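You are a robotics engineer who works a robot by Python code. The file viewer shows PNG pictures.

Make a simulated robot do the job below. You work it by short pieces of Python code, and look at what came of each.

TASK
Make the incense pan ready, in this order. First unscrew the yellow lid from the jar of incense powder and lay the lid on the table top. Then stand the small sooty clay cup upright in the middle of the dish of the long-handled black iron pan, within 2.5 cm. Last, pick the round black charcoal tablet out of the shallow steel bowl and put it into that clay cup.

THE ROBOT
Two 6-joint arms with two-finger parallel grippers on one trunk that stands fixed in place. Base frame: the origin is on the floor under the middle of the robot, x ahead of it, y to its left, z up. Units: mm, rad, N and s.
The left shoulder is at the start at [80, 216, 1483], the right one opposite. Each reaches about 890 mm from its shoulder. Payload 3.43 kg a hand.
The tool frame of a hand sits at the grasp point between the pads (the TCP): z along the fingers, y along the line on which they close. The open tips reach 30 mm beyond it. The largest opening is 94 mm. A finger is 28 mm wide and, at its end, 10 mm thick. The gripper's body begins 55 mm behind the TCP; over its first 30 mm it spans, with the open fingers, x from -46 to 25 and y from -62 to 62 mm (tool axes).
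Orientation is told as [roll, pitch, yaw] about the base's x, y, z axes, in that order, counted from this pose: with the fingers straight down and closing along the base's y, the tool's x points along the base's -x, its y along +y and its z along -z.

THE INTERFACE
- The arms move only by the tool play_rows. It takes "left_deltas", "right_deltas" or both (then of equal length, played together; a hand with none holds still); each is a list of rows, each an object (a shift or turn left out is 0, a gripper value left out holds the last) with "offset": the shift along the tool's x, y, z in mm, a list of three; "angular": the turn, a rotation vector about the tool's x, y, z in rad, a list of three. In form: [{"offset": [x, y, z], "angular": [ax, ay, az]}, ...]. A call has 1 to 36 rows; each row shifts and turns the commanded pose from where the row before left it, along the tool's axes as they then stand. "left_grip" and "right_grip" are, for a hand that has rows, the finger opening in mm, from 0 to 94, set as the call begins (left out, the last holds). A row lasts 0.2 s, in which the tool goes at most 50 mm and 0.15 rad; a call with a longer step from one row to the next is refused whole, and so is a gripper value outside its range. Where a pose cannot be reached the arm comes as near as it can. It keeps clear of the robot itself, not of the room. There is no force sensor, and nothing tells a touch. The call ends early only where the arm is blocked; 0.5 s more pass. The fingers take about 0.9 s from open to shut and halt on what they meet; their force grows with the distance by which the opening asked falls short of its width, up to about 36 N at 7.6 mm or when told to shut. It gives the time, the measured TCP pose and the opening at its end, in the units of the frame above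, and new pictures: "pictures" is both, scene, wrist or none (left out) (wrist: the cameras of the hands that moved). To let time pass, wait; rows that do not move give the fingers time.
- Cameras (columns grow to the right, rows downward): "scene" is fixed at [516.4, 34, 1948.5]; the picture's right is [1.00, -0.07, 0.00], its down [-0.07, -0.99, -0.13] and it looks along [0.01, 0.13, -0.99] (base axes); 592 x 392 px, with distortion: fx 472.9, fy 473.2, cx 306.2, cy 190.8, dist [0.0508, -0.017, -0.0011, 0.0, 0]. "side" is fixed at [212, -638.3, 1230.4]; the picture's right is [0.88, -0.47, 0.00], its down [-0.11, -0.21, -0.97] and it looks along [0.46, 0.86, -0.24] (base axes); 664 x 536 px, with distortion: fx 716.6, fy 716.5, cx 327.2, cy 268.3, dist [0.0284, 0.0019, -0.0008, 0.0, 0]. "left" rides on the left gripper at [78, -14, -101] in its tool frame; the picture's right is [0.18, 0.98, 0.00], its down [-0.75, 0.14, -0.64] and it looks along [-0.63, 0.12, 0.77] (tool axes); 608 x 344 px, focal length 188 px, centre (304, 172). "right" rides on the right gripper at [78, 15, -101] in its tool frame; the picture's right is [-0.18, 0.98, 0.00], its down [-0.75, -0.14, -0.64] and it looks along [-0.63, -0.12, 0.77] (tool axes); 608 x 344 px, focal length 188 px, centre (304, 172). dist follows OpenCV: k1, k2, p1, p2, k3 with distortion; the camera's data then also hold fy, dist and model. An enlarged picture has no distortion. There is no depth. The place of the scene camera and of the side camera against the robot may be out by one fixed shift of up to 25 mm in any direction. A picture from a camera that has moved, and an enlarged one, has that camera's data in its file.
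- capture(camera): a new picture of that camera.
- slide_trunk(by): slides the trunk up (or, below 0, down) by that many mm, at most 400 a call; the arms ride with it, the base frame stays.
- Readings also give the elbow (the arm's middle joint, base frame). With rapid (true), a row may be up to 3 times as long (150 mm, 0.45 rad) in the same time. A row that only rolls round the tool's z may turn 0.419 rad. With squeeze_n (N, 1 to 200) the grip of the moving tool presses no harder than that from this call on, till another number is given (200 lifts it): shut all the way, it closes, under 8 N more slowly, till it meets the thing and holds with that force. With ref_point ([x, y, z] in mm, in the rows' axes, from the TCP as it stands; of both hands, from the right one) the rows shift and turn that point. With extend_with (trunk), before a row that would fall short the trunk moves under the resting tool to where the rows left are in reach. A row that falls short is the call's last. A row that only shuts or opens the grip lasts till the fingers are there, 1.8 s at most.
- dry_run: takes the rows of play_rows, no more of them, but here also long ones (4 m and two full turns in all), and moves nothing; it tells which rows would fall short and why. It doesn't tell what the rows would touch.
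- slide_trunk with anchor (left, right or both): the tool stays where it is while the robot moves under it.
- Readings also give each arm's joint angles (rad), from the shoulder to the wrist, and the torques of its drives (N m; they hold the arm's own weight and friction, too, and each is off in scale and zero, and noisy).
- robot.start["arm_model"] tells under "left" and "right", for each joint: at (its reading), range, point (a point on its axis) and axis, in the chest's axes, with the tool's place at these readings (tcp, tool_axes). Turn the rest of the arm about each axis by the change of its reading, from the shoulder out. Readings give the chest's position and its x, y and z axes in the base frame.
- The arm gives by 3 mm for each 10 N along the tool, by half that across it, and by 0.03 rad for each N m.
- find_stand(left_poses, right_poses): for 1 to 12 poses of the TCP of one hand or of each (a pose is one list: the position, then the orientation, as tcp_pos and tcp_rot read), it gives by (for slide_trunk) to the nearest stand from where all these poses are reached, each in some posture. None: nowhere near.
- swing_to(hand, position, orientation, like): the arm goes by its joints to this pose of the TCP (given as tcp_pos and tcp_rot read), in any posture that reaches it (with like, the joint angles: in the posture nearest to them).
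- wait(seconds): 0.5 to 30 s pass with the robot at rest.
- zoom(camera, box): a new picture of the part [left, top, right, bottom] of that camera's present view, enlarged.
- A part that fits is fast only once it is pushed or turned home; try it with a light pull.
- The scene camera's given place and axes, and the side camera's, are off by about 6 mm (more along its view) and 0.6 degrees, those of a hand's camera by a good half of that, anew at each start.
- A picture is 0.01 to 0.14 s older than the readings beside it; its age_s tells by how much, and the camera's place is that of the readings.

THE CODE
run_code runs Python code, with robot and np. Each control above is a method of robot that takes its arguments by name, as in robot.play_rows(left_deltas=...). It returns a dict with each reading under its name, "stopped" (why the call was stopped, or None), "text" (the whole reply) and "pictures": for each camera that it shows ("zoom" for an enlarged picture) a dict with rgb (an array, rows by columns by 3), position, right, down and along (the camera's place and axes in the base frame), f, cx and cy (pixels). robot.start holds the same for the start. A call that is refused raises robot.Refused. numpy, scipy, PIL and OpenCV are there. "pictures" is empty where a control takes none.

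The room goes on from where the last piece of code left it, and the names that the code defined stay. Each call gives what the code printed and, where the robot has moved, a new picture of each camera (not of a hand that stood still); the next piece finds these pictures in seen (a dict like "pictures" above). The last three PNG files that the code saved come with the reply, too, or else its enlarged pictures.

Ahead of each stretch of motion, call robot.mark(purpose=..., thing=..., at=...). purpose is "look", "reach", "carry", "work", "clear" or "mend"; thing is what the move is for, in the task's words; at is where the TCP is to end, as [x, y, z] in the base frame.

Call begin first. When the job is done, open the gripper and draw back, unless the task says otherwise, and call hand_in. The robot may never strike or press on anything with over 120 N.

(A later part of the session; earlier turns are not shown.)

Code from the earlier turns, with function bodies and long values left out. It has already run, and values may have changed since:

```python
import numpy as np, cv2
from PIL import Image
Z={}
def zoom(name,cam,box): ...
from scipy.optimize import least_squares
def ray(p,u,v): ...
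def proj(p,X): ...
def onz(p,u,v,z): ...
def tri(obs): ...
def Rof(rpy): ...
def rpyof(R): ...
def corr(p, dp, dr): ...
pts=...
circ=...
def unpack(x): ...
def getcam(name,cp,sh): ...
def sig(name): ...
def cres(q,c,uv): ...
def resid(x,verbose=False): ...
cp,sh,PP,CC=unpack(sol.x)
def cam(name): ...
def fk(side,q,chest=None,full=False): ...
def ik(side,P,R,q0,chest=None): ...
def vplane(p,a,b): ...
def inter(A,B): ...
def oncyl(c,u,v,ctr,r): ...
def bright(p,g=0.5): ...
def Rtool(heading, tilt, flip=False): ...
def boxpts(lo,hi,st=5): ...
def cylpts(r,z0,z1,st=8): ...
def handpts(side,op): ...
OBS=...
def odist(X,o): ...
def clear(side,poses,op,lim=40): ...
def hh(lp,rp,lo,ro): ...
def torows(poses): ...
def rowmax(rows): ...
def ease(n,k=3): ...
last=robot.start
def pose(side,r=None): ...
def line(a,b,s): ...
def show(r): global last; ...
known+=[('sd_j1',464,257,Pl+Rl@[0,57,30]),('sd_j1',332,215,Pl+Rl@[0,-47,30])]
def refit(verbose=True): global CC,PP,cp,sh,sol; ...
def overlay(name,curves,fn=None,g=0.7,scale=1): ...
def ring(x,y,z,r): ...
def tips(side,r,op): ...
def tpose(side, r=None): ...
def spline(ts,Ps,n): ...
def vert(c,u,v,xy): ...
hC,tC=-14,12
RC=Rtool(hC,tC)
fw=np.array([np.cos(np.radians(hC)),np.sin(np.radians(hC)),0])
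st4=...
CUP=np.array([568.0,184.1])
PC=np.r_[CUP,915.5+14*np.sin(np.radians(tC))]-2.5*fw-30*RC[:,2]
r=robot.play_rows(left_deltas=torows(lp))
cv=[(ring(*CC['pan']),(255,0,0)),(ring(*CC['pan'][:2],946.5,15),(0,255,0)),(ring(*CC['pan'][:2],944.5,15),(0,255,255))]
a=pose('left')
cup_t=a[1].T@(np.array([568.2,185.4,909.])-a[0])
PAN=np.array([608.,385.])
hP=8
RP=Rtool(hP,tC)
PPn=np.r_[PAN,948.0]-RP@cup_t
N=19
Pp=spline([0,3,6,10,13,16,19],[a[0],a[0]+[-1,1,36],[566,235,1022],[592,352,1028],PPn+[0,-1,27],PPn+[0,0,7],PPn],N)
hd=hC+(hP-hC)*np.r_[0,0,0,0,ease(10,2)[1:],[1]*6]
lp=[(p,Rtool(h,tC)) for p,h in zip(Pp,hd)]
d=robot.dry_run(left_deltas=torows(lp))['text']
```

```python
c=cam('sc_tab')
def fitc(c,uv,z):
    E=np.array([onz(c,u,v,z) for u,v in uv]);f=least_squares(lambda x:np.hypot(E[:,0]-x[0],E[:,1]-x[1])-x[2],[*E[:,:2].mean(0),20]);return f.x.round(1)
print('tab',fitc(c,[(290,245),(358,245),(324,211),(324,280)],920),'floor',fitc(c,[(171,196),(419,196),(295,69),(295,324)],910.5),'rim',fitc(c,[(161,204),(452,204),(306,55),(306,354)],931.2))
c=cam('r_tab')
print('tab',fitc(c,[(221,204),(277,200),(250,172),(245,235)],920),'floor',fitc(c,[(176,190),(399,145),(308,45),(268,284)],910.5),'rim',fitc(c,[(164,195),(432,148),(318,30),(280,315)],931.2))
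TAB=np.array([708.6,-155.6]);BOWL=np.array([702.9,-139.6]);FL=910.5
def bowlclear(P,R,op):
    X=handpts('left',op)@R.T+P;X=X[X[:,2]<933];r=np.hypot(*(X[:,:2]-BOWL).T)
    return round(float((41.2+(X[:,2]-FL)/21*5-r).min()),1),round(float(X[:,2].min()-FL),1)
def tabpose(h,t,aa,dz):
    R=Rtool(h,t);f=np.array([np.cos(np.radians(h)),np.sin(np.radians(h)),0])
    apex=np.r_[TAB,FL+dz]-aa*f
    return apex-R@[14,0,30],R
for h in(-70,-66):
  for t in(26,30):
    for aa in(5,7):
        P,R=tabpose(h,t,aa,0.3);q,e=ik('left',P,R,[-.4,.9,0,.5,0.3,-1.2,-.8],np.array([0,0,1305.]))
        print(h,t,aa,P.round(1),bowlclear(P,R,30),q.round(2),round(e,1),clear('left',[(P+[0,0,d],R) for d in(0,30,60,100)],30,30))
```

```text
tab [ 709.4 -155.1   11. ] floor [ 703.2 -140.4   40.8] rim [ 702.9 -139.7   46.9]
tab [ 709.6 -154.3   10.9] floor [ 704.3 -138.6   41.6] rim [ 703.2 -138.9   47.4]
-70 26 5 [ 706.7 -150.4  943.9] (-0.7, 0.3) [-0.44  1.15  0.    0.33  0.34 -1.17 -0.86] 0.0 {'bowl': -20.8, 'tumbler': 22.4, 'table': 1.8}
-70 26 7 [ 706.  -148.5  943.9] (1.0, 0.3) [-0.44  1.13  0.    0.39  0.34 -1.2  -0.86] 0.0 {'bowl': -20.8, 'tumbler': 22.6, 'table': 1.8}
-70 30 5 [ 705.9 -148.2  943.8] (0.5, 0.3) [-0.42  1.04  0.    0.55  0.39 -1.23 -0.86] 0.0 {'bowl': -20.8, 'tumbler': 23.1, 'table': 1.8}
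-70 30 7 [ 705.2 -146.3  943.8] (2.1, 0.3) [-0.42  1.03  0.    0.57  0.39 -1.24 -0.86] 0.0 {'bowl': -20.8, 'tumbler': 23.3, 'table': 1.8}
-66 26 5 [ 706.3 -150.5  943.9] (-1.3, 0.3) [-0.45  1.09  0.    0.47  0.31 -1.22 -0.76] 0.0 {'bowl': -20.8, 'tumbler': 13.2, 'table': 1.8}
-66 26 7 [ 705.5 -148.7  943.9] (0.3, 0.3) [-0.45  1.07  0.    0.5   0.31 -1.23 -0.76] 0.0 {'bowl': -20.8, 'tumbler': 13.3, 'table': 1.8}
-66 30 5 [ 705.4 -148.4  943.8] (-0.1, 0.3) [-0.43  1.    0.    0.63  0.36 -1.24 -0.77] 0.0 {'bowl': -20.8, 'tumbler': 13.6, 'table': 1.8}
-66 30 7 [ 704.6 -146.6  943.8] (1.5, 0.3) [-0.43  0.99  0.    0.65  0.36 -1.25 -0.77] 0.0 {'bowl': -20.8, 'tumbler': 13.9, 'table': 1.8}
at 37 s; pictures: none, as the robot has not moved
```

```python
TAB=np.array([709.2,-155.0]);BOWL=np.array([703.1,-139.4])
robot.mark(purpose='clear',thing='small sooty clay cup',at=[600,385,1022])
a=pose('left');up=a[1].T@[0,0,1.]
rows=[{'offset':(up*d).tolist()} for d in (0,0,0,6,14,14)]
show(robot.play_rows(left_deltas=rows,left_grip=49))
cap=robot.capture(camera='left')['pictures']['left'];Z['l_7']=cap;zoom('l_cup7','left',[220,50,400,170])
DZ=100
PT,RT_=tabpose(-70,30,6,0.3)
PTpre=PT+[0,0,40+DZ]
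a=pose('left');N=18
Pp=spline([0,5,10,14,18],[a[0],[622,290,1066],[665,70,1088],[695,-90,1088],PTpre],N)
s=ease(N,3)
lp=[(p,Rtool(hP+(-70-hP)*t,tC+(30-tC)*t)) for p,t in zip(Pp,s)];lp[0]=a
print(rowmax(torows(lp)),clear('left',lp,49,60),hh(lp,[pose('right')]*len(lp),49,94))
d=robot.dry_run(left_deltas=torows(lp))['text'];print(d)
if 'every row is in reach' in d and last['left_opening']>47:
    robot.mark(purpose='reach',thing='round black charcoal tablet',at=PT.tolist())
    show(robot.play_rows(left_deltas=torows(lp),left_grip=30))
    if last['stopped'] is None and np.linalg.norm(pose('left')[0]-PTpre)<6:
        show(robot.slide_trunk(by=-DZ))
    st8=last;print(PTpre-[0,0,DZ])
    zoom('l_tab8','left',[220,70,400,190]);zoom('sd_tab8','side',[455,300,595,440])
```

```text
stopped None t 38.5 chest [0.2, -0.9, 1405.4]
left [598.7, 385.4, 1022.8] [-0.002, -0.218, 0.14] open 48.4 q [0.332, 0.497, 0.0, 1.571, 0.045, -1.855, -0.176] tau [0.21, 17.88, 0.36, 5.57, 0.02, 0.39, -0.02]
right [577.0, -269.9, 1215.4] [-0.011, 1.269, 2.698] open 94.1 q [-0.086, 0.154, 0.0, 2.306, -0.517, -1.274, -2.805] tau [1.53, 10.2, -3.04, 3.46, -0.15, 0.99, 0.22]
(np.float64(50.4), np.float64(0.087)) {'pan': 27.4, 'handle': 50.3} 86.8
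every row is in reach
Traceback (most recent call last):
  File "code34", line 19, in <module>
    show(robot.play_rows(left_deltas=torows(lp),left_grip=30))
         ~~~~~~~~~~~~~~~^^^^^^^^^^^^^^^^^^^^^^^^^^^^^^^^^^^^^
Refused: row 9 steps farther than a row can; nothing moved
at 39 s; pictures: scene, left, side, 086_zoom.png
```

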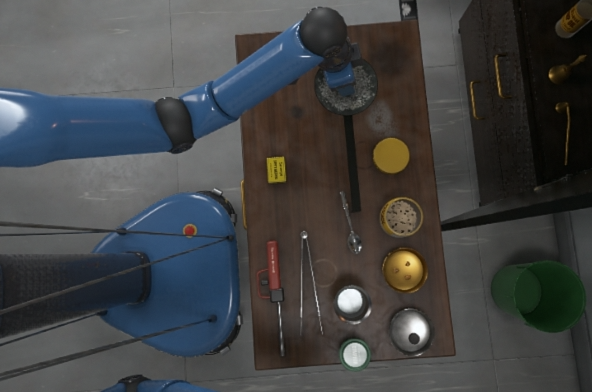

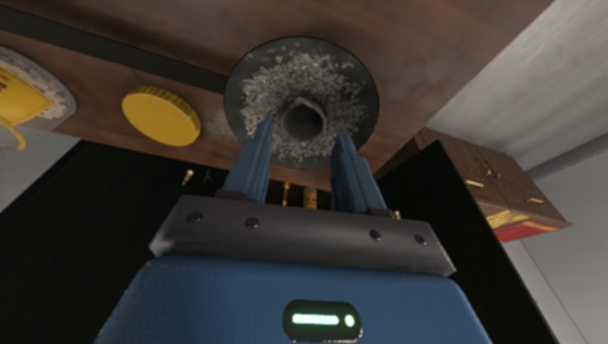

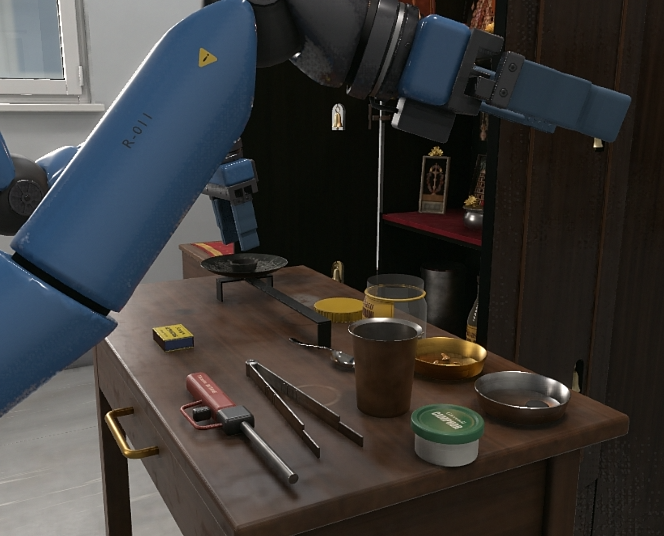

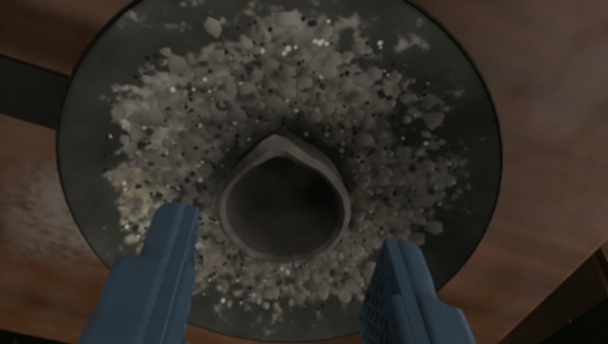

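```python
st7=last
zoom('sd_cup7','side',[195,225,295,305])
N=20
Pp=spline([0,5,11,15,20],[a[0],[620,300,1066],[665,70,1088],[694,-80,1088],PTpre],N)
s=ease(N,3)
lp=[(p,Rtool(hP+(-70-hP)*t,tC+(30-tC)*t)) for p,t in zip(Pp,s)];lp[0]=a
print(rowmax(torows(lp)),clear('left',lp,49,60))
d=robot.dry_run(left_deltas=torows(lp))['text'];print(d)
if 'every row is in reach' in d:
    robot.mark(purpose='reach',thing='round black charcoal tablet',at=PT.tolist())
    show(robot.play_rows(left_deltas=torows(lp),left_grip=30))
    if last['stopped'] is None and np.linalg.norm(pose('left')[0]-PTpre)<6:
        show(robot.slide_trunk(by=-DZ))
    st8=last;print(PTpre-[0,0,DZ])
    zoom('l_tab8','left',[220,70,400,190]);zoom('sd_tab8','side',[455,300,595,440])
```

```text
(np.float64(43.9), np.float64(0.078)) {'pan': 27.4, 'handle': 50.3}
every row is in reach
stopped None t 43.0 chest [0.3, -1.1, 1405.4]
left [707.8, -146.1, 1082.4] [-0.008, -0.525, -1.219] open 30.7 q [-0.421, 1.035, 0.0, 0.677, 0.382, -1.349, -0.817] tau [0.11, 25.8, 0.28, 6.93, 0.43, 0.36, -0.09]
right [577.2, -269.8, 1215.1] [-0.011, 1.269, 2.697] open 94.1 q [-0.087, 0.154, 0.0, 2.306, -0.518, -1.272, -2.805] tau [0.84, 10.64, -2.72, 4.42, -0.08, 1.07, 0.08]
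stopped None t 44.8 chest [0.6, -0.1, 1305.7]
left [708.5, -146.8, 982.9] [-0.007, -0.527, -1.217] open 30.7 q [-0.421, 1.035, 0.0, 0.675, 0.382, -1.347, -0.817] tau [-0.21, 25.33, 0.59, 6.14, 0.31, 0.58, -0.03]
right [577.4, -270.4, 1115.7] [-0.011, 1.269, 2.697] open 94.1 q [-0.086, 0.152, 0.0, 2.306, -0.517, -1.271, -2.805] tau [1.72, 9.93, -3.48, 4.44, -0.26, 1.07, 0.27]
[ 706.164 -146.66   983.781]
at 45 s; pictures: scene, right, left, side, 090_zoom.png, 094_zoom.png, 095_zoom.png
```

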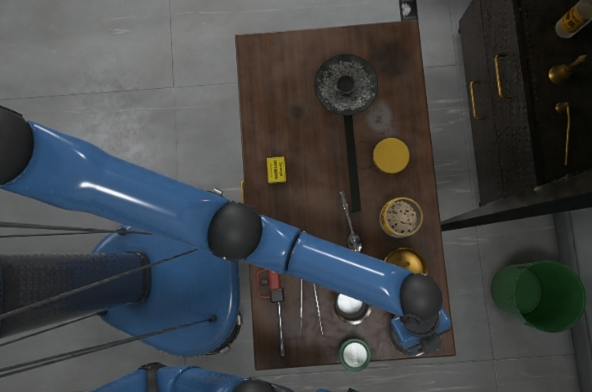

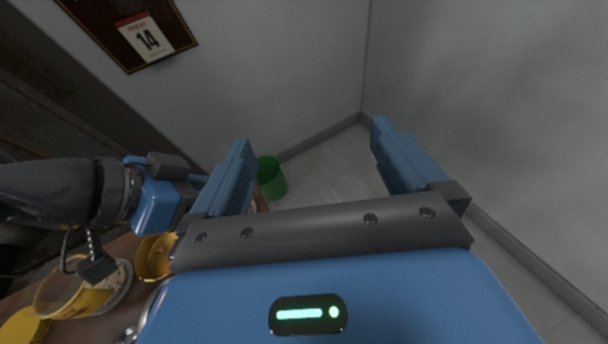

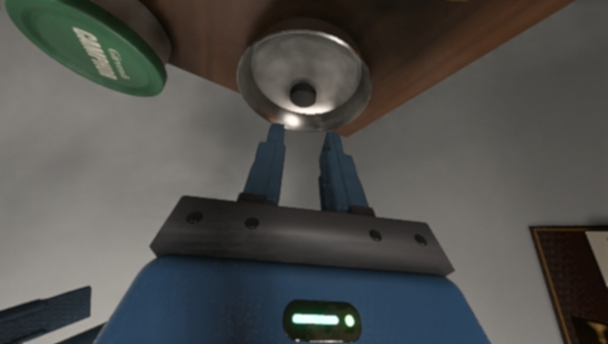

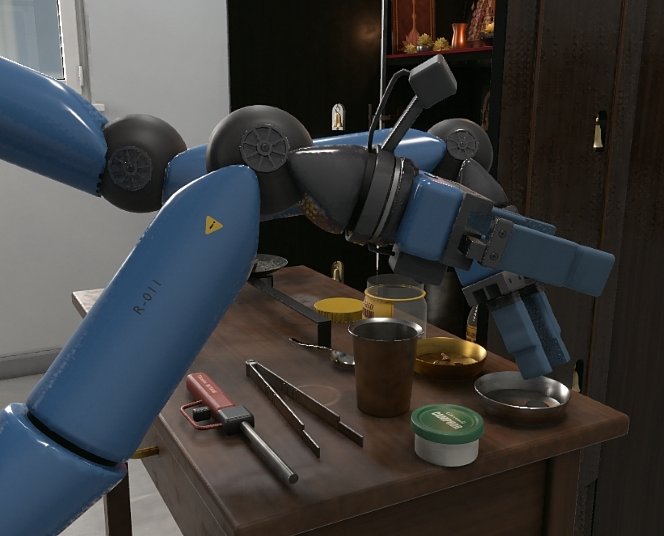

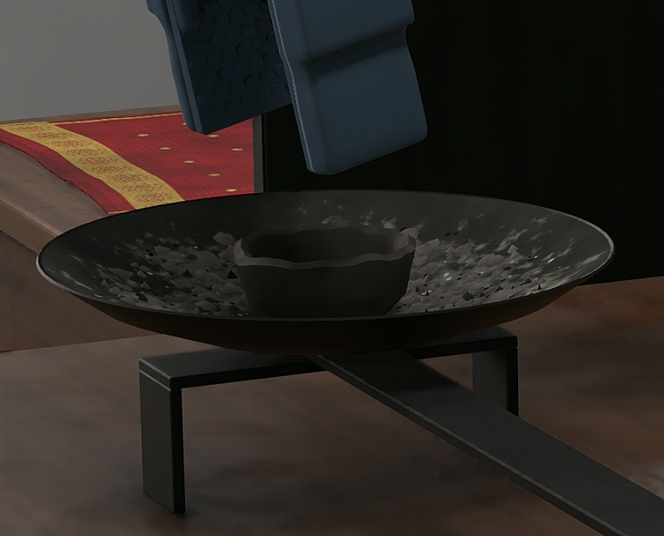

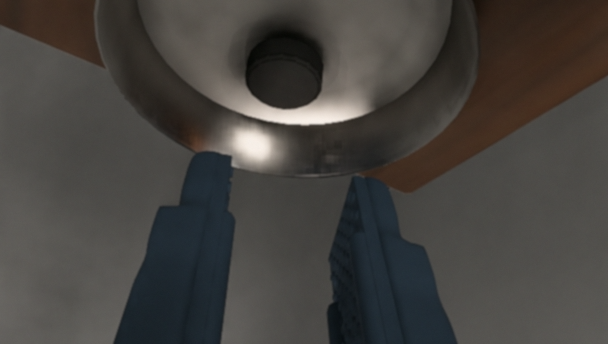

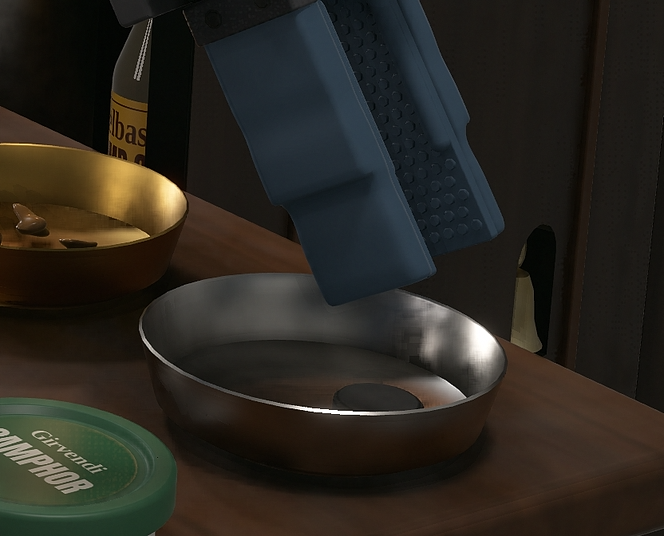

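```python
P,R=pose('left');print(P,fk('left',last['left_joint angles'],np.array([0,0,1305.6]))[0])
c=cam('l_tab8')
for u,v in((232,156),(195,153),(353,176),(386,181)):
    o,d=ray(c,u,v);o=R.T@(o-P);d=R.T@d;print((o+d*(30-o[2])/d[2]).round(1))
X,res=tri([(c,284,82),(cam('sd_tab8'),378,399)]);print('tablet tri',X,res)
print('hand only',fitc(c,[(247,80),(321,84),(284,108),(285,56)],920))
print('bowl rim hand',fitc(c,[(95,20),(478,50),(305,177),(150,130),(440,135)],931.2))
cv=[(ring(*TAB,920,11),(255,0,0)),(ring(*TAB,910.5,11),(255,255,0)),(ring(*BOWL,931.2,47),(0,255,255)),(ring(*BOWL,910.5,41),(0,255,255))]+tips('left',last,30.7)
overlay('l_tab8',cv,'a.png',scale=1.6);_=overlay('sd_tab8',cv,'b.png',scale=1.4)
```

```text
[ 708.5 -146.8  982.9] [ 707.131 -147.071  982.749]
[ 13.4 -18.6  30. ]
[ 12.5 -28.2  30. ]
[13.6 14.3 30. ]
[13.8 23.5 30. ]
tablet tri [ 705.7 -157.6  920. ] [1.2, 1.2]
hand only [ 704.8 -157.    10.9]
bowl rim hand [ 698.5 -144.    47.9]
at 45 s; pictures: a.png, b.png
```

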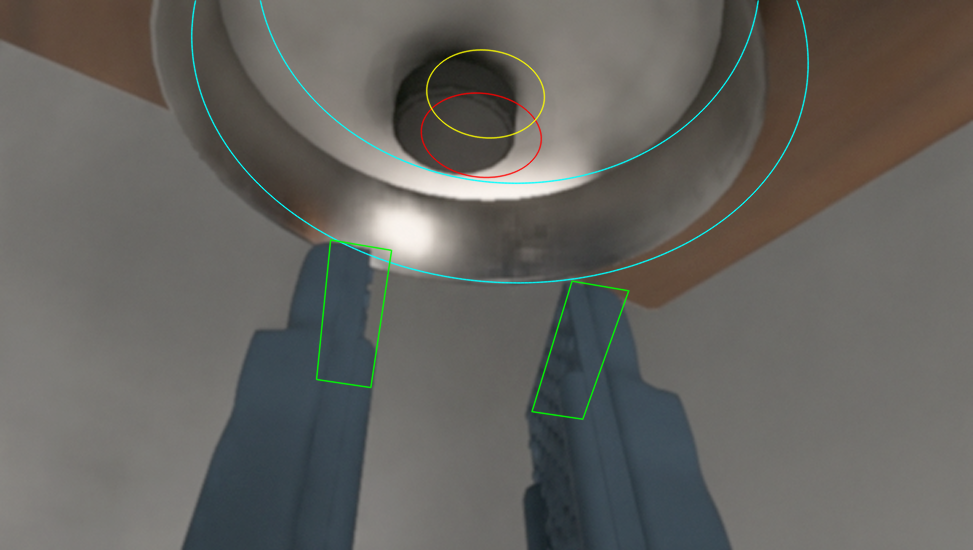

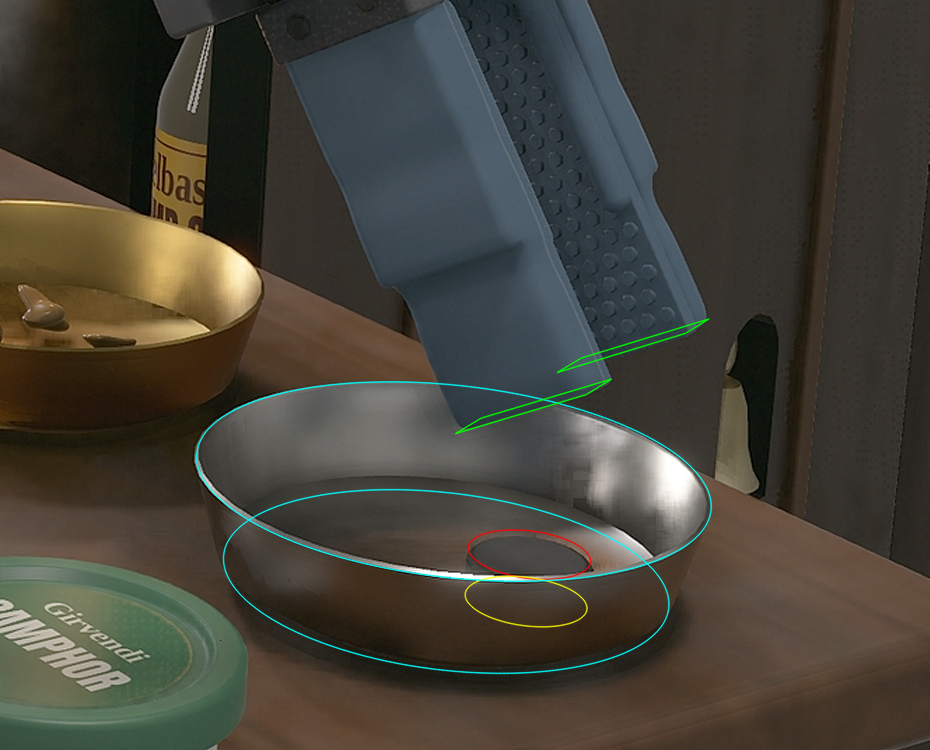

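```python
def addtips(name,st,op,uv1,uv2,w=4):
    P,R=pose('left',st)
    for _ in range(w):
        known.append((name,*uv1,P+R@[13.2,-(op/2+5.3),29.4]));known.append((name,*uv2,P+R@[13.2,op/2+5.3,29.4]))
addtips('l_tab8',st8,30.7,(214,153),(369.5,177.5))
addtips('l_cup4',st4,52.6,(199,162),(389,193))
P,R=pose('left',st8)
known+=[('sd_tab8',383,290,P+R@[0,-25.3,30])]
pts['tablet']+=[('l_tab8',284,82),('sd_tab8',378,399)]
pts['cup']+=[('l_cup4',294,170)]
circ['bowl'][1].append(('l_tab8',[(95,20),(478,50),(305,177)]))
circ['floor']=([703,-139.5,912,41],[('sc_tab',[(171,196),(419,196),(295,69),(295,324)]),('r_tab',[(176,190),(399,145),(308,45),(268,284)]),
   ('sd_bowl',[(265,236),(400,258),(160,250)]),('l_tab8',[(305,125),(138,0),(451,10),(200,91)])])
circ['bowl'][1].append(('sc_tab',[(161,204),(452,204),(306,55),(306,354)]))
refit(False)
c=cam('l_tab8')
for u,v in((232,156),(195,153),(353,176),(386,181)):
    o,d=ray(c,u,v);o=R.T@(o-P);d=R.T@d;print((o+d*(30-o[2])/d[2]).round(1))
X,res=tri([(c,284,82),(cam('sd_tab8'),378,399)]);print('tablet tri',X,res)
T=PP['tablet']
cv=[(ring(*T,11),(255,0,0)),(ring(*T[:2],CC['floor'][2],11),(255,255,0)),(ring(*CC['bowl']),(0,255,255)),(ring(*CC['floor']),(0,255,255))]+tips('left',last,30.7)
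overlay('l_tab8',cv,'a.png',scale=1.6);_=overlay('sd_tab8',cv,'b.png',scale=1.4)
```

```text
{'scene': (array([-2.066, -1.744, -1.284]), array([ 0.002, -0.015,  0.006])), 'side': (array([ 2.867,  1.543, -2.385]), array([ 0.   , -0.006,  0.002])), 'left': (array([ 0.462, -0.714, -0.648]), array([-0.007,  0.003,  0.004])), 'right': (array([-1.665,  1.47 , -4.66 ]), array([-0.001, -0.006, -0.004]))} [-2.483 -5.829 -5.661]
lump1 [684.2 -15.5 916.8]
lump2 [710.   -3.3 917.7]
lump3 [707.5 -31.8 915.4]
tablet [ 706.5 -156.6  920.6]
cFR [ 791.3 -197.9  904.5]
cFL [789.4 547.  905.7]
cNR [ 372.6 -197.2  906.1]
cNL [370.5 546.1 905.8]
hL [598.  112.6 945.3]
hR [617.8 114.4 944.7]
piv [494.2  73.9 927.7]
cuptip [541.2 184.7 927.2]
cup [567.2 184.1 926.6]
lid [700.   94.4 994.7  38.7]
bowl [ 699.9 -141.5  933.1   46.9]
pan [608.4 385.2 965.   67.8]
floor [ 700.3 -141.9  915.4   40.9]
[ 12.1 -16.7  30. ]
[ 11.2 -26.4  30. ]
[12.2 16.3 30. ]
[12.3 25.6 30. ]
tablet tri [ 706.6 -156.7  920.5] [0.1, 0.1]
at 45 s; pictures: a.png, b.png
```

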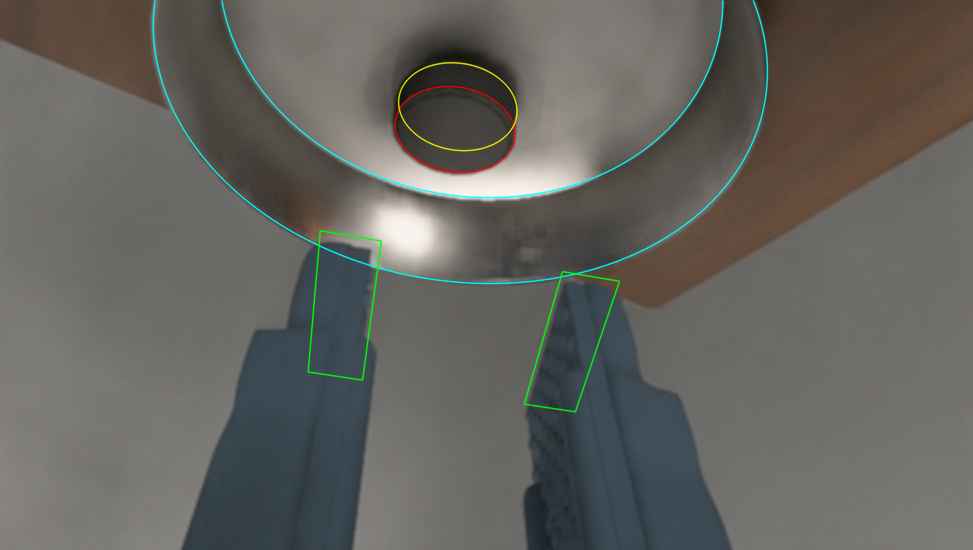

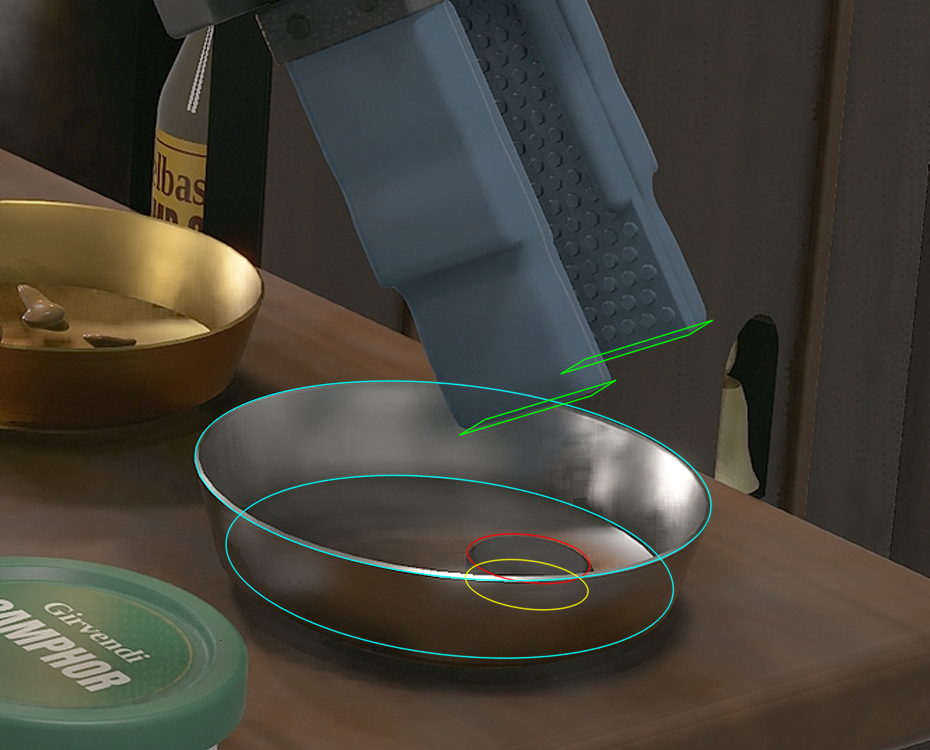

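```python
TAB=np.array([706.6,-156.7]);BOWL=np.array([700.1,-141.7]);FL=912.6
PT,RT_=tabpose(-70,30,4.3,0.0)
a=pose('left');N=6
Pp=spline([0,3,6],[a[0],PT+[0,0,15],PT],N)
lp=[(p,r) for p,(_,r) in zip(Pp,line(a,(PT,RT_),ease(N,2)))]
print(PT,rowmax(torows(lp)),bowlclear(PT,RT_,30.7))
d=robot.dry_run(left_deltas=torows(lp))['text'];print(d)
if 'every row is in reach' in d:
    robot.mark(purpose='reach',thing='round black charcoal tablet',at=PT.tolist())
    show(robot.play_rows(left_deltas=torows(lp)))
    st9=last
    zoom('l_tab9','left',[240,90,380,180]);zoom('sd_tab9','side',[465,345,585,435])
```

```text
[ 704.146 -149.957  945.581] (np.float64(9.8), np.float64(0.001)) (-0.3, 0.0)
every row is in reach
stopped None t 46.5 chest [-1.8, -0.0, 1305.6]
left [704.9, -151.5, 951.0] [0.001, -0.531, -1.222] open 30.3 q [-0.428, 1.03, 0.0, 0.585, 0.393, -1.25, -0.852] tau [1.53, 17.68, 0.89, 2.68, -0.87, -0.51, -0.02]
right [577.7, -269.6, 1115.2] [-0.013, 1.271, 2.694] open 94.1 q [-0.086, 0.15, 0.0, 2.304, -0.518, -1.269, -2.803] tau [1.69, 10.33, -3.35, 4.2, -0.18, 0.96, 0.26]
at 46 s; pictures: scene, left, side, 099_zoom.png, 100_zoom.png
```

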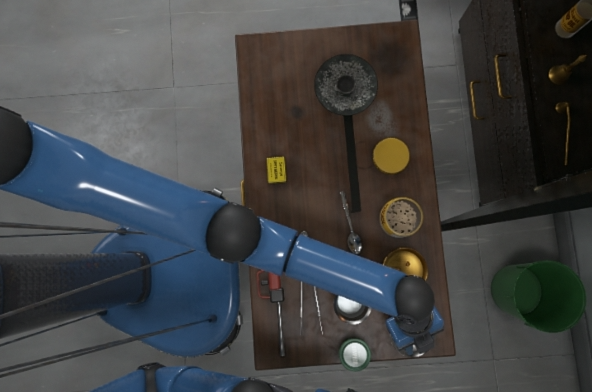

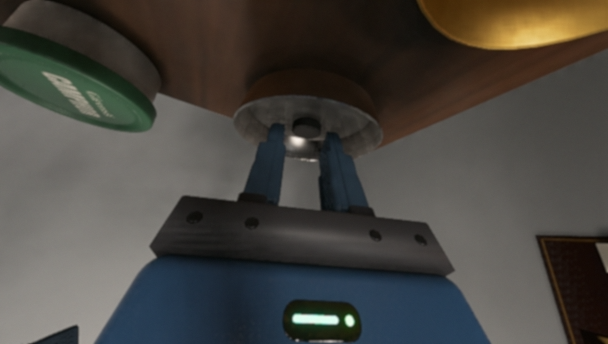

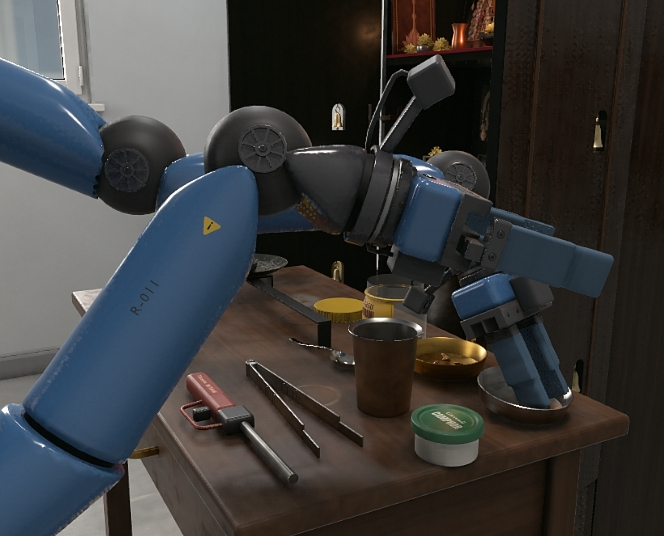

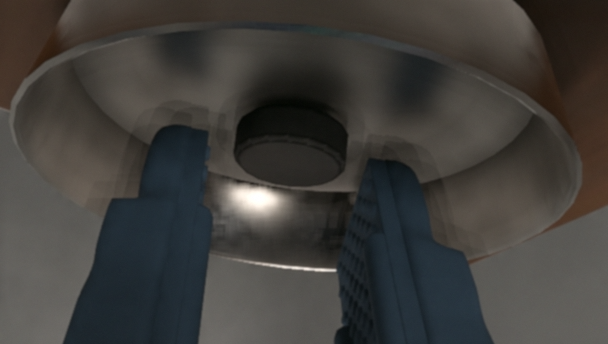

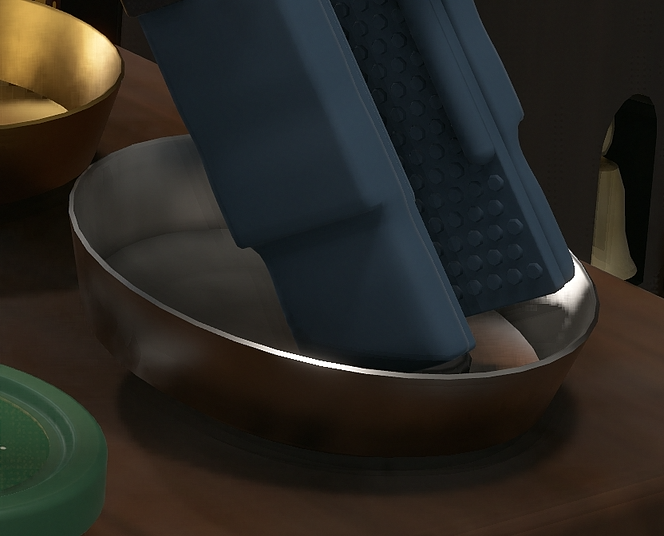

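```python
P,R=pose('left')
for s in(1,-1):
    X=P+R@[-14,s*25.2,30];print('far corner',X.round(1),np.hypot(*(X[:2]-BOWL)).round(1))
def bowlclear(P,R,op):
    X=handpts('left',op)@R.T+P;X=X[X[:,2]<935];r=np.hypot(*(X[:,:2]-BOWL).T)
    return round(float((40.9+(X[:,2]-915.4)/17.7*5.2-r).min()),1),round(float(X[:,2].min()-FL),1)
OBS['tumbler']=('c',580.5,-73,37,994);OBS['brass']=('c',701,-17.5,47.5,933)
for h in(-70,-73):
  for t in(38,42,45):
    for aa in(2,4):
        P,R=tabpose(h,t,aa,0.0);q,e=ik('left',P,R,[-.4,.9,0,.5,0.3,-1.2,-.8],np.array([0,0,1305.]))
        c=clear('left',[(P+[0,0,d],R) for d in(0,30,60,100)],30,40);c.pop('bowl')
        print(h,t,aa,P.round(1),bowlclear(P,R,30),q.round(2),round(e,1),c)
```

```text
far corner [ 737.9 -168.5  932.2] 46.3
far corner [ 690.6 -185.7  932.2] 45.1
-70 38 2 [ 703.4 -147.8  944.9] (0.4, 0.0) [-0.4   0.92  0.    0.74  0.5  -1.22 -0.89] 0.0 {'brass': 30.3, 'tumbler': 17.2, 'table': 3.6}
-70 38 4 [ 702.7 -146.   944.9] (2.0, 0.0) [-0.4   0.91  0.    0.76  0.5  -1.22 -0.89] 0.0 {'brass': 30.3, 'tumbler': 16.0, 'table': 3.6}
-70 42 2 [ 702.6 -145.7  944.3] (1.9, 0.0) [-0.38  0.87  0.    0.8   0.56 -1.19 -0.92] 0.0 {'brass': 20.7, 'tumbler': 10.9, 'table': 3.6}
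-70 42 4 [ 701.9 -143.9  944.3] (3.5, 0.0) [-0.38  0.87  0.    0.81  0.56 -1.2  -0.92] 0.0 {'brass': 20.7, 'tumbler': 9.9, 'table': 3.6}
-70 45 2 [ 702.  -144.2  943.7] (3.0, 0.0) [-0.37  0.84  0.    0.83  0.61 -1.17 -0.95] 0.0 {'brass': 13.4, 'tumbler': 6.8, 'table': 3.6}
-70 45 4 [ 701.4 -142.3  943.7] (4.6, 0.0) [-0.37  0.84  0.    0.85  0.61 -1.18 -0.94] 0.0 {'brass': 13.4, 'tumbler': 6.0, 'table': 3.6}
-73 38 2 [ 703.8 -147.7  944.9] (-0.0, 0.0) [-0.39  0.95  0.    0.68  0.53 -1.22 -0.96] 0.0 {'brass': 30.3, 'tumbler': 18.8, 'table': 3.6}
-73 38 4 [ 703.3 -145.8  944.9] (1.6, 0.0) [-0.39  0.94  0.    0.7   0.53 -1.23 -0.96] 0.0 {'brass': 30.3, 'tumbler': 17.7, 'table': 3.6}
-73 42 2 [ 703.2 -145.5  944.3] (1.4, 0.0) [-0.38  0.9   0.    0.74  0.6  -1.2  -0.99] 0.0 {'brass': 20.7, 'tumbler': 13.4, 'table': 3.6}
-73 42 4 [ 702.6 -143.6  944.3] (3.0, 0.0) [-0.37  0.9   0.    0.75  0.6  -1.21 -0.99] 0.0 {'brass': 20.7, 'tumbler': 12.7, 'table': 3.6}
-73 45 2 [ 702.7 -144.   943.7] (2.5, 0.0) [-0.36  0.88  0.    0.77  0.65 -1.18 -1.02] 0.0 {'brass': 13.4, 'tumbler': 10.2, 'table': 3.6}
-73 45 4 [ 702.1 -142.1  943.7] (4.1, 0.0) [-0.36  0.87  0.    0.78  0.65 -1.19 -1.02] 0.0 {'brass': 13.4, 'tumbler': 9.7, 'table': 3.6}
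at 46 s; pictures: none, as the robot has not moved
```

```python
a=(PT.copy(),RT_.copy())   # commanded pose
hT,tT=-72,42
Pq,Rq=tabpose(hT,tT,5,12.0)
def viaapex(a,b,s,lift):
    A=a[0]+a[1]@[14,0,30];B=b[0]+b[1]@[14,0,30];out=[]
    for (_,r),t,l in zip(line(a,b,s),s,lift):
        X=A+(B-A)*t;X[2]=A[2]+(B[2]-A[2])*l;out.append((X-r@[14,0,30],r))
    return out
lp=viaapex(a,(Pq,Rq),[0,0,0.05,0.25,0.6,0.9,1],[0,.3,.6,.85,1,1,1])
print(Pq,rowmax(torows(lp)))
robot.mark(purpose='mend',thing='round black charcoal tablet',at=Pq.tolist())
show(robot.play_rows(left_deltas=torows(lp),left_grip=27.2))
st10=last;cmd=(Pq,Rq)
zoom('l_tab10','left',[230,75,390,175]);zoom('sd_tab10','side',[465,345,585,435])
```

```text
[ 702.067 -142.748  956.262] (np.float64(3.6), np.float64(0.074))
stopped None t 48.1 chest [0.9, -0.5, 1305.9]
left [703.4, -142.2, 955.9] [0.004, -0.731, -1.262] open 27.5 q [-0.374, 0.88, 0.0, 0.824, 0.574, -1.241, -0.944] tau [0.25, 23.32, 0.68, 6.79, 0.69, 0.65, 0.02]
right [578.4, -269.6, 1114.6] [-0.011, 1.269, 2.695] open 94.1 q [-0.087, 0.152, 0.0, 2.304, -0.518, -1.271, -2.803] tau [1.5, 9.76, -2.82, 3.48, -0.12, 1.03, 0.06]
at 48 s; pictures: scene, left, side, 103_zoom.png, 104_zoom.png
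```

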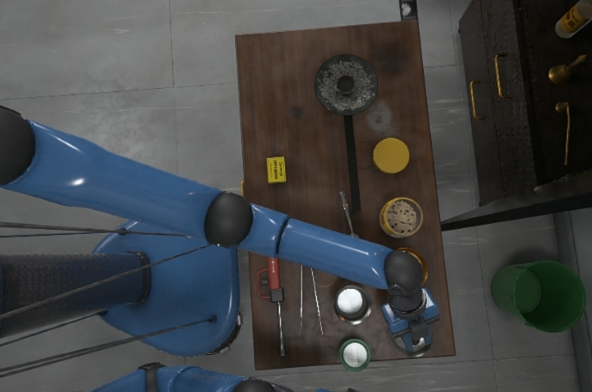

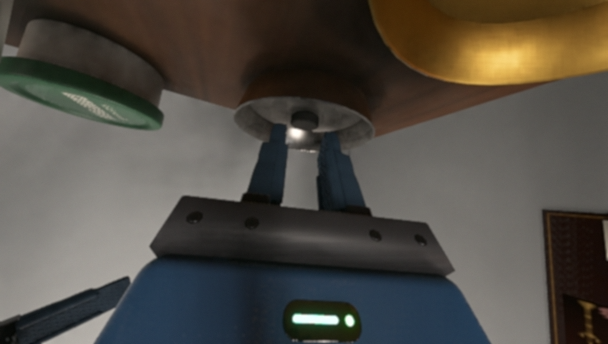

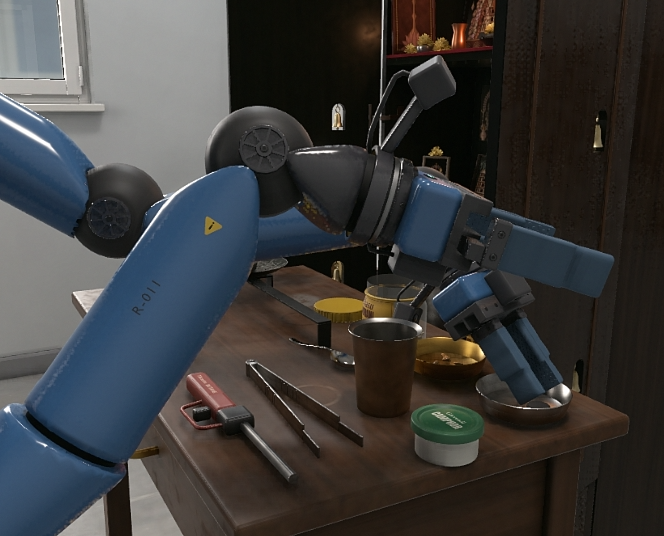

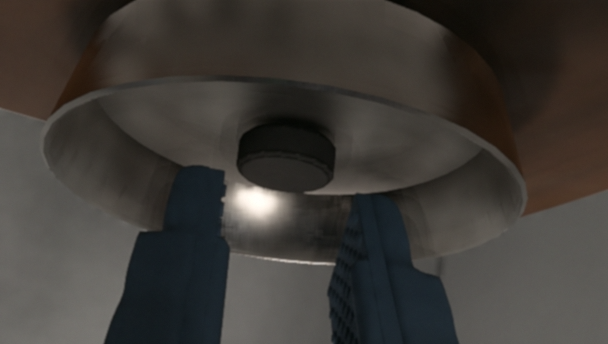

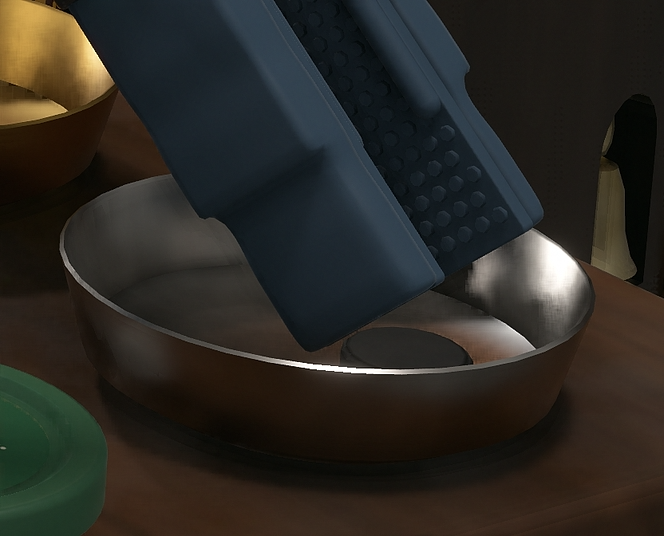

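```python
P,R=pose('left')
c=cam('l_tab10');sdc=cam('sd_tab10')
def fitmulti(obs,x0,fixr=None):
    def f(x):
        cc=np.r_[x[:3],fixr if fixr else x[3]]
        return np.concatenate([cres(cam(n),cc,uv)/sig(n) for n,uv in obs])
    s=least_squares(f,x0);return s.x.round(1),s.fun.round(1)
B2=fitmulti([('l_tab10',[(41,145),(527,200),(225,76),(335,265),(420,103)]),('sd_tab10',[(59,250),(596,300),(380,374),(165,175),(200,346)])],[700,-142,933,47]);print(B2)
T2=tri([(c,286,173),(sdc,406,348)]);print(T2)
cv=[(ring(*T2[0],11),(255,0,0)),(ring(*T2[0][:2],912.6,11),(255,255,0)),(ring(*B2[0]),(0,255,255))]+tips('left',last,27.5)
overlay('l_tab10',cv,'a.png',scale=1.6);_=overlay('sd_tab10',cv,'b.png',scale=1.4)
print('apex now',P+R@[14,0,30])
```

```text
(array([ 701.4, -143.1,  933.4,   47.1]), array([-0.6,  0.5, -2.9,  2. ,  1.5,  2. , -1.5,  1.6, -1.5,  1.8]))
(array([ 707.7, -157.8,  920.9]), [0.5, 0.5])
apex now [ 706.433 -151.314  924.218]
at 48 s; pictures: a.png, b.png
```

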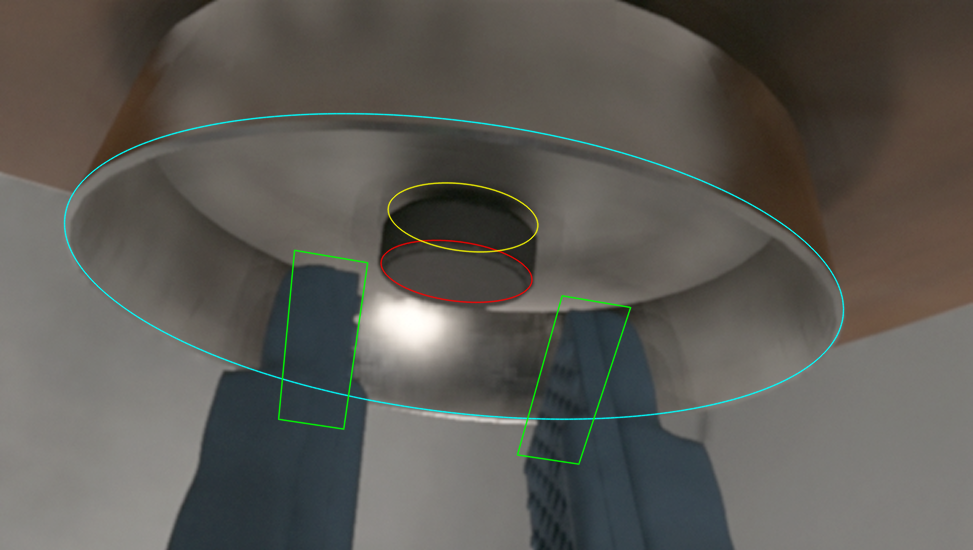

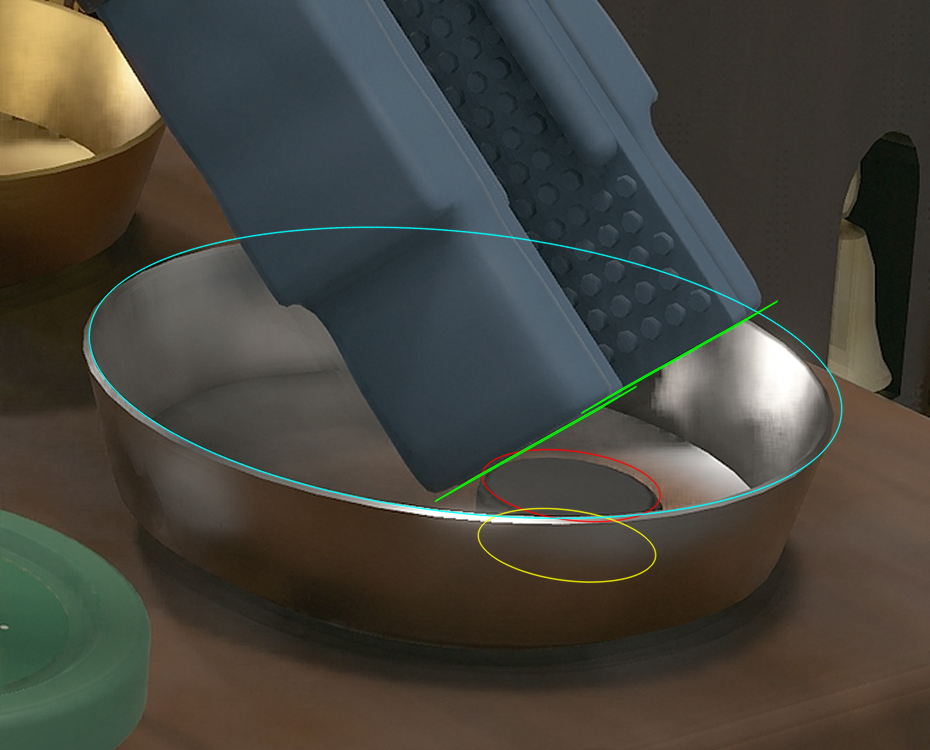

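```python
TAB=np.array([707.7,-157.8]);BOWL=np.array([701.4,-143.1]);FL=912.6
PT,RT_=tabpose(hT,tT,3.3,0.2)
a=pose('left')
lp=line(a,(PT,a[1]),[0,.25,.6,.87,1])
print(PT,bowlclear(PT,RT_,27.5))
robot.mark(purpose='reach',thing='round black charcoal tablet',at=PT.tolist())
r=robot.play_rows(left_deltas=torows(lp));show(r)
if r['stopped'] is None and r['left_tcp_pos'][2]-PT[2]<1.8:
    show(robot.play_rows(left_deltas=[{}],left_grip=0,squeeze_n=12))
st11=last
zoom('l_tab11','left',[240,90,380,180]);zoom('sd_tab11','side',[465,345,585,435])
```

```text
[ 703.692 -145.465  944.462] (3.8, 0.2)
stopped None t 49.3 chest [0.8, -0.3, 1306.0]
left [702.6, -145.7, 944.9] [0.002, -0.731, -1.26] open 27.6 q [-0.38, 0.888, 0.0, 0.77, 0.581, -1.201, -0.965] tau [-0.21, 23.82, 0.18, 5.84, 0.58, 0.58, -0.02]
right [578.4, -269.4, 1114.6] [-0.011, 1.269, 2.695] open 94.1 q [-0.087, 0.15, 0.0, 2.304, -0.518, -1.271, -2.803] tau [0.98, 10.93, -3.44, 4.53, -0.15, 0.92, 0.18]
stopped None t 50.4 chest [0.8, -0.3, 1305.9]
left [702.8, -145.8, 944.9] [0.001, -0.731, -1.261] open 22.1 q [-0.379, 0.892, 0.0, 0.764, 0.583, -1.201, -0.967] tau [-0.45, 23.55, -0.27, 6.13, 0.5, 0.5, -0.02]
right [578.4, -269.5, 1114.5] [-0.011, 1.269, 2.695] open 94.1 q [-0.087, 0.15, 0.0, 2.304, -0.518, -1.271, -2.803] tau [0.92, 11.2, -1.77, 3.72, -0.17, 0.93, 0.25]
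at 50 s; pictures: scene, left, side, 108_zoom.png, 109_zoom.png
```

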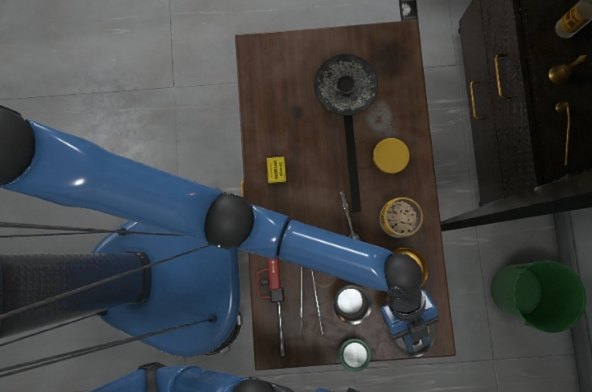

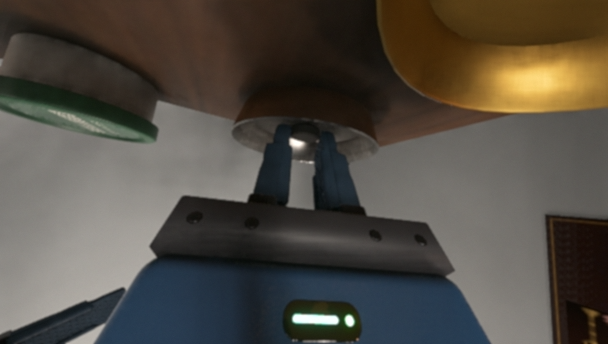

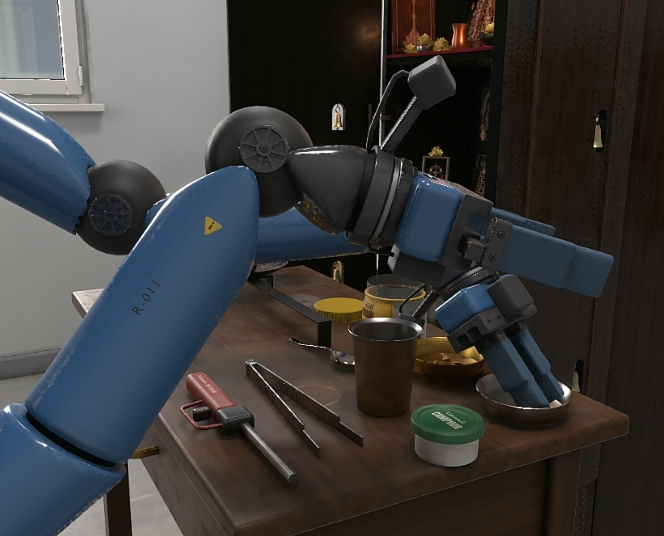

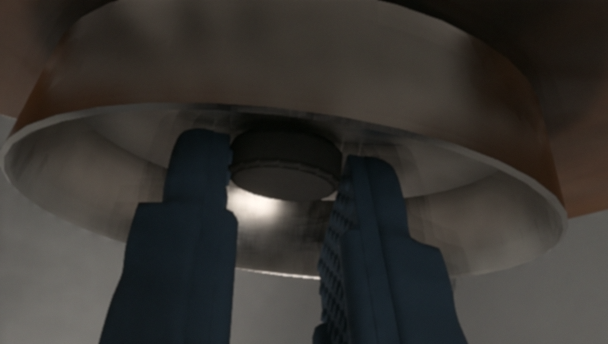

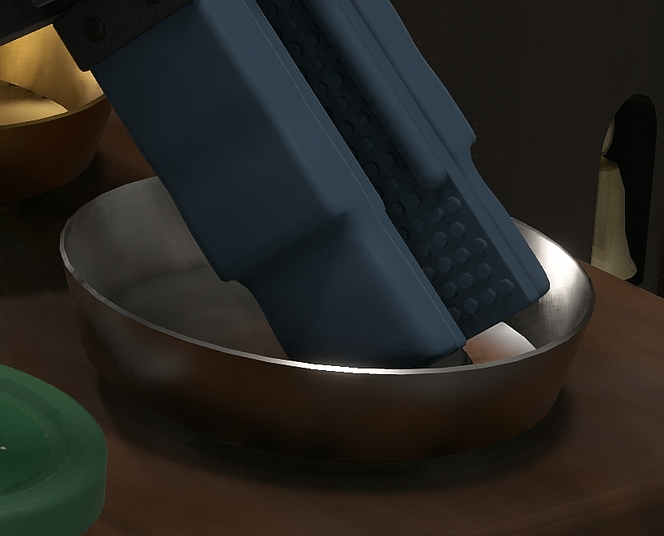

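```python
zoom('sc_cup11','scene',[305,48,388,120])
P11,R11=pose('left');tab_t=R11.T@(np.r_[TAB,916.4]-P11);print(tab_t)
robot.mark(purpose='carry',thing='round black charcoal tablet',at=(P11+[0,0,100]).tolist())
show(robot.slide_trunk(by=100))
st12=last
zoom('l_tab12','left',[240,90,380,180]);zoom('sd_tab12','side',[490,250,590,330])
Image.fromarray(bright(Z['sc_cup11'])).save('a.png');Image.fromarray(bright(Z['l_tab12'],.5)).save('b.png');Image.fromarray(bright(Z['sd_tab12'],.5)).save('c.png')
```

```text
[ 9.406  0.979 29.847]
stopped None t 52.2 chest [1.0, -0.4, 1405.1]
left [701.2, -146.5, 1043.1] [0.001, -0.731, -1.259] open 22.1 q [-0.38, 0.89, 0.0, 0.768, 0.583, -1.203, -0.965] tau [-0.81, 24.08, 0.7, 6.77, 0.46, 0.35, 0.01]
right [578.2, -270.8, 1214.6] [-0.009, 1.269, 2.697] open 94.1 q [-0.086, 0.152, 0.0, 2.304, -0.518, -1.271, -2.803] tau [-0.05, 10.56, -2.49, 4.24, -0.11, 0.94, 0.13]
at 52 s; pictures: scene, right, left, side, a.png, b.png, c.png
```

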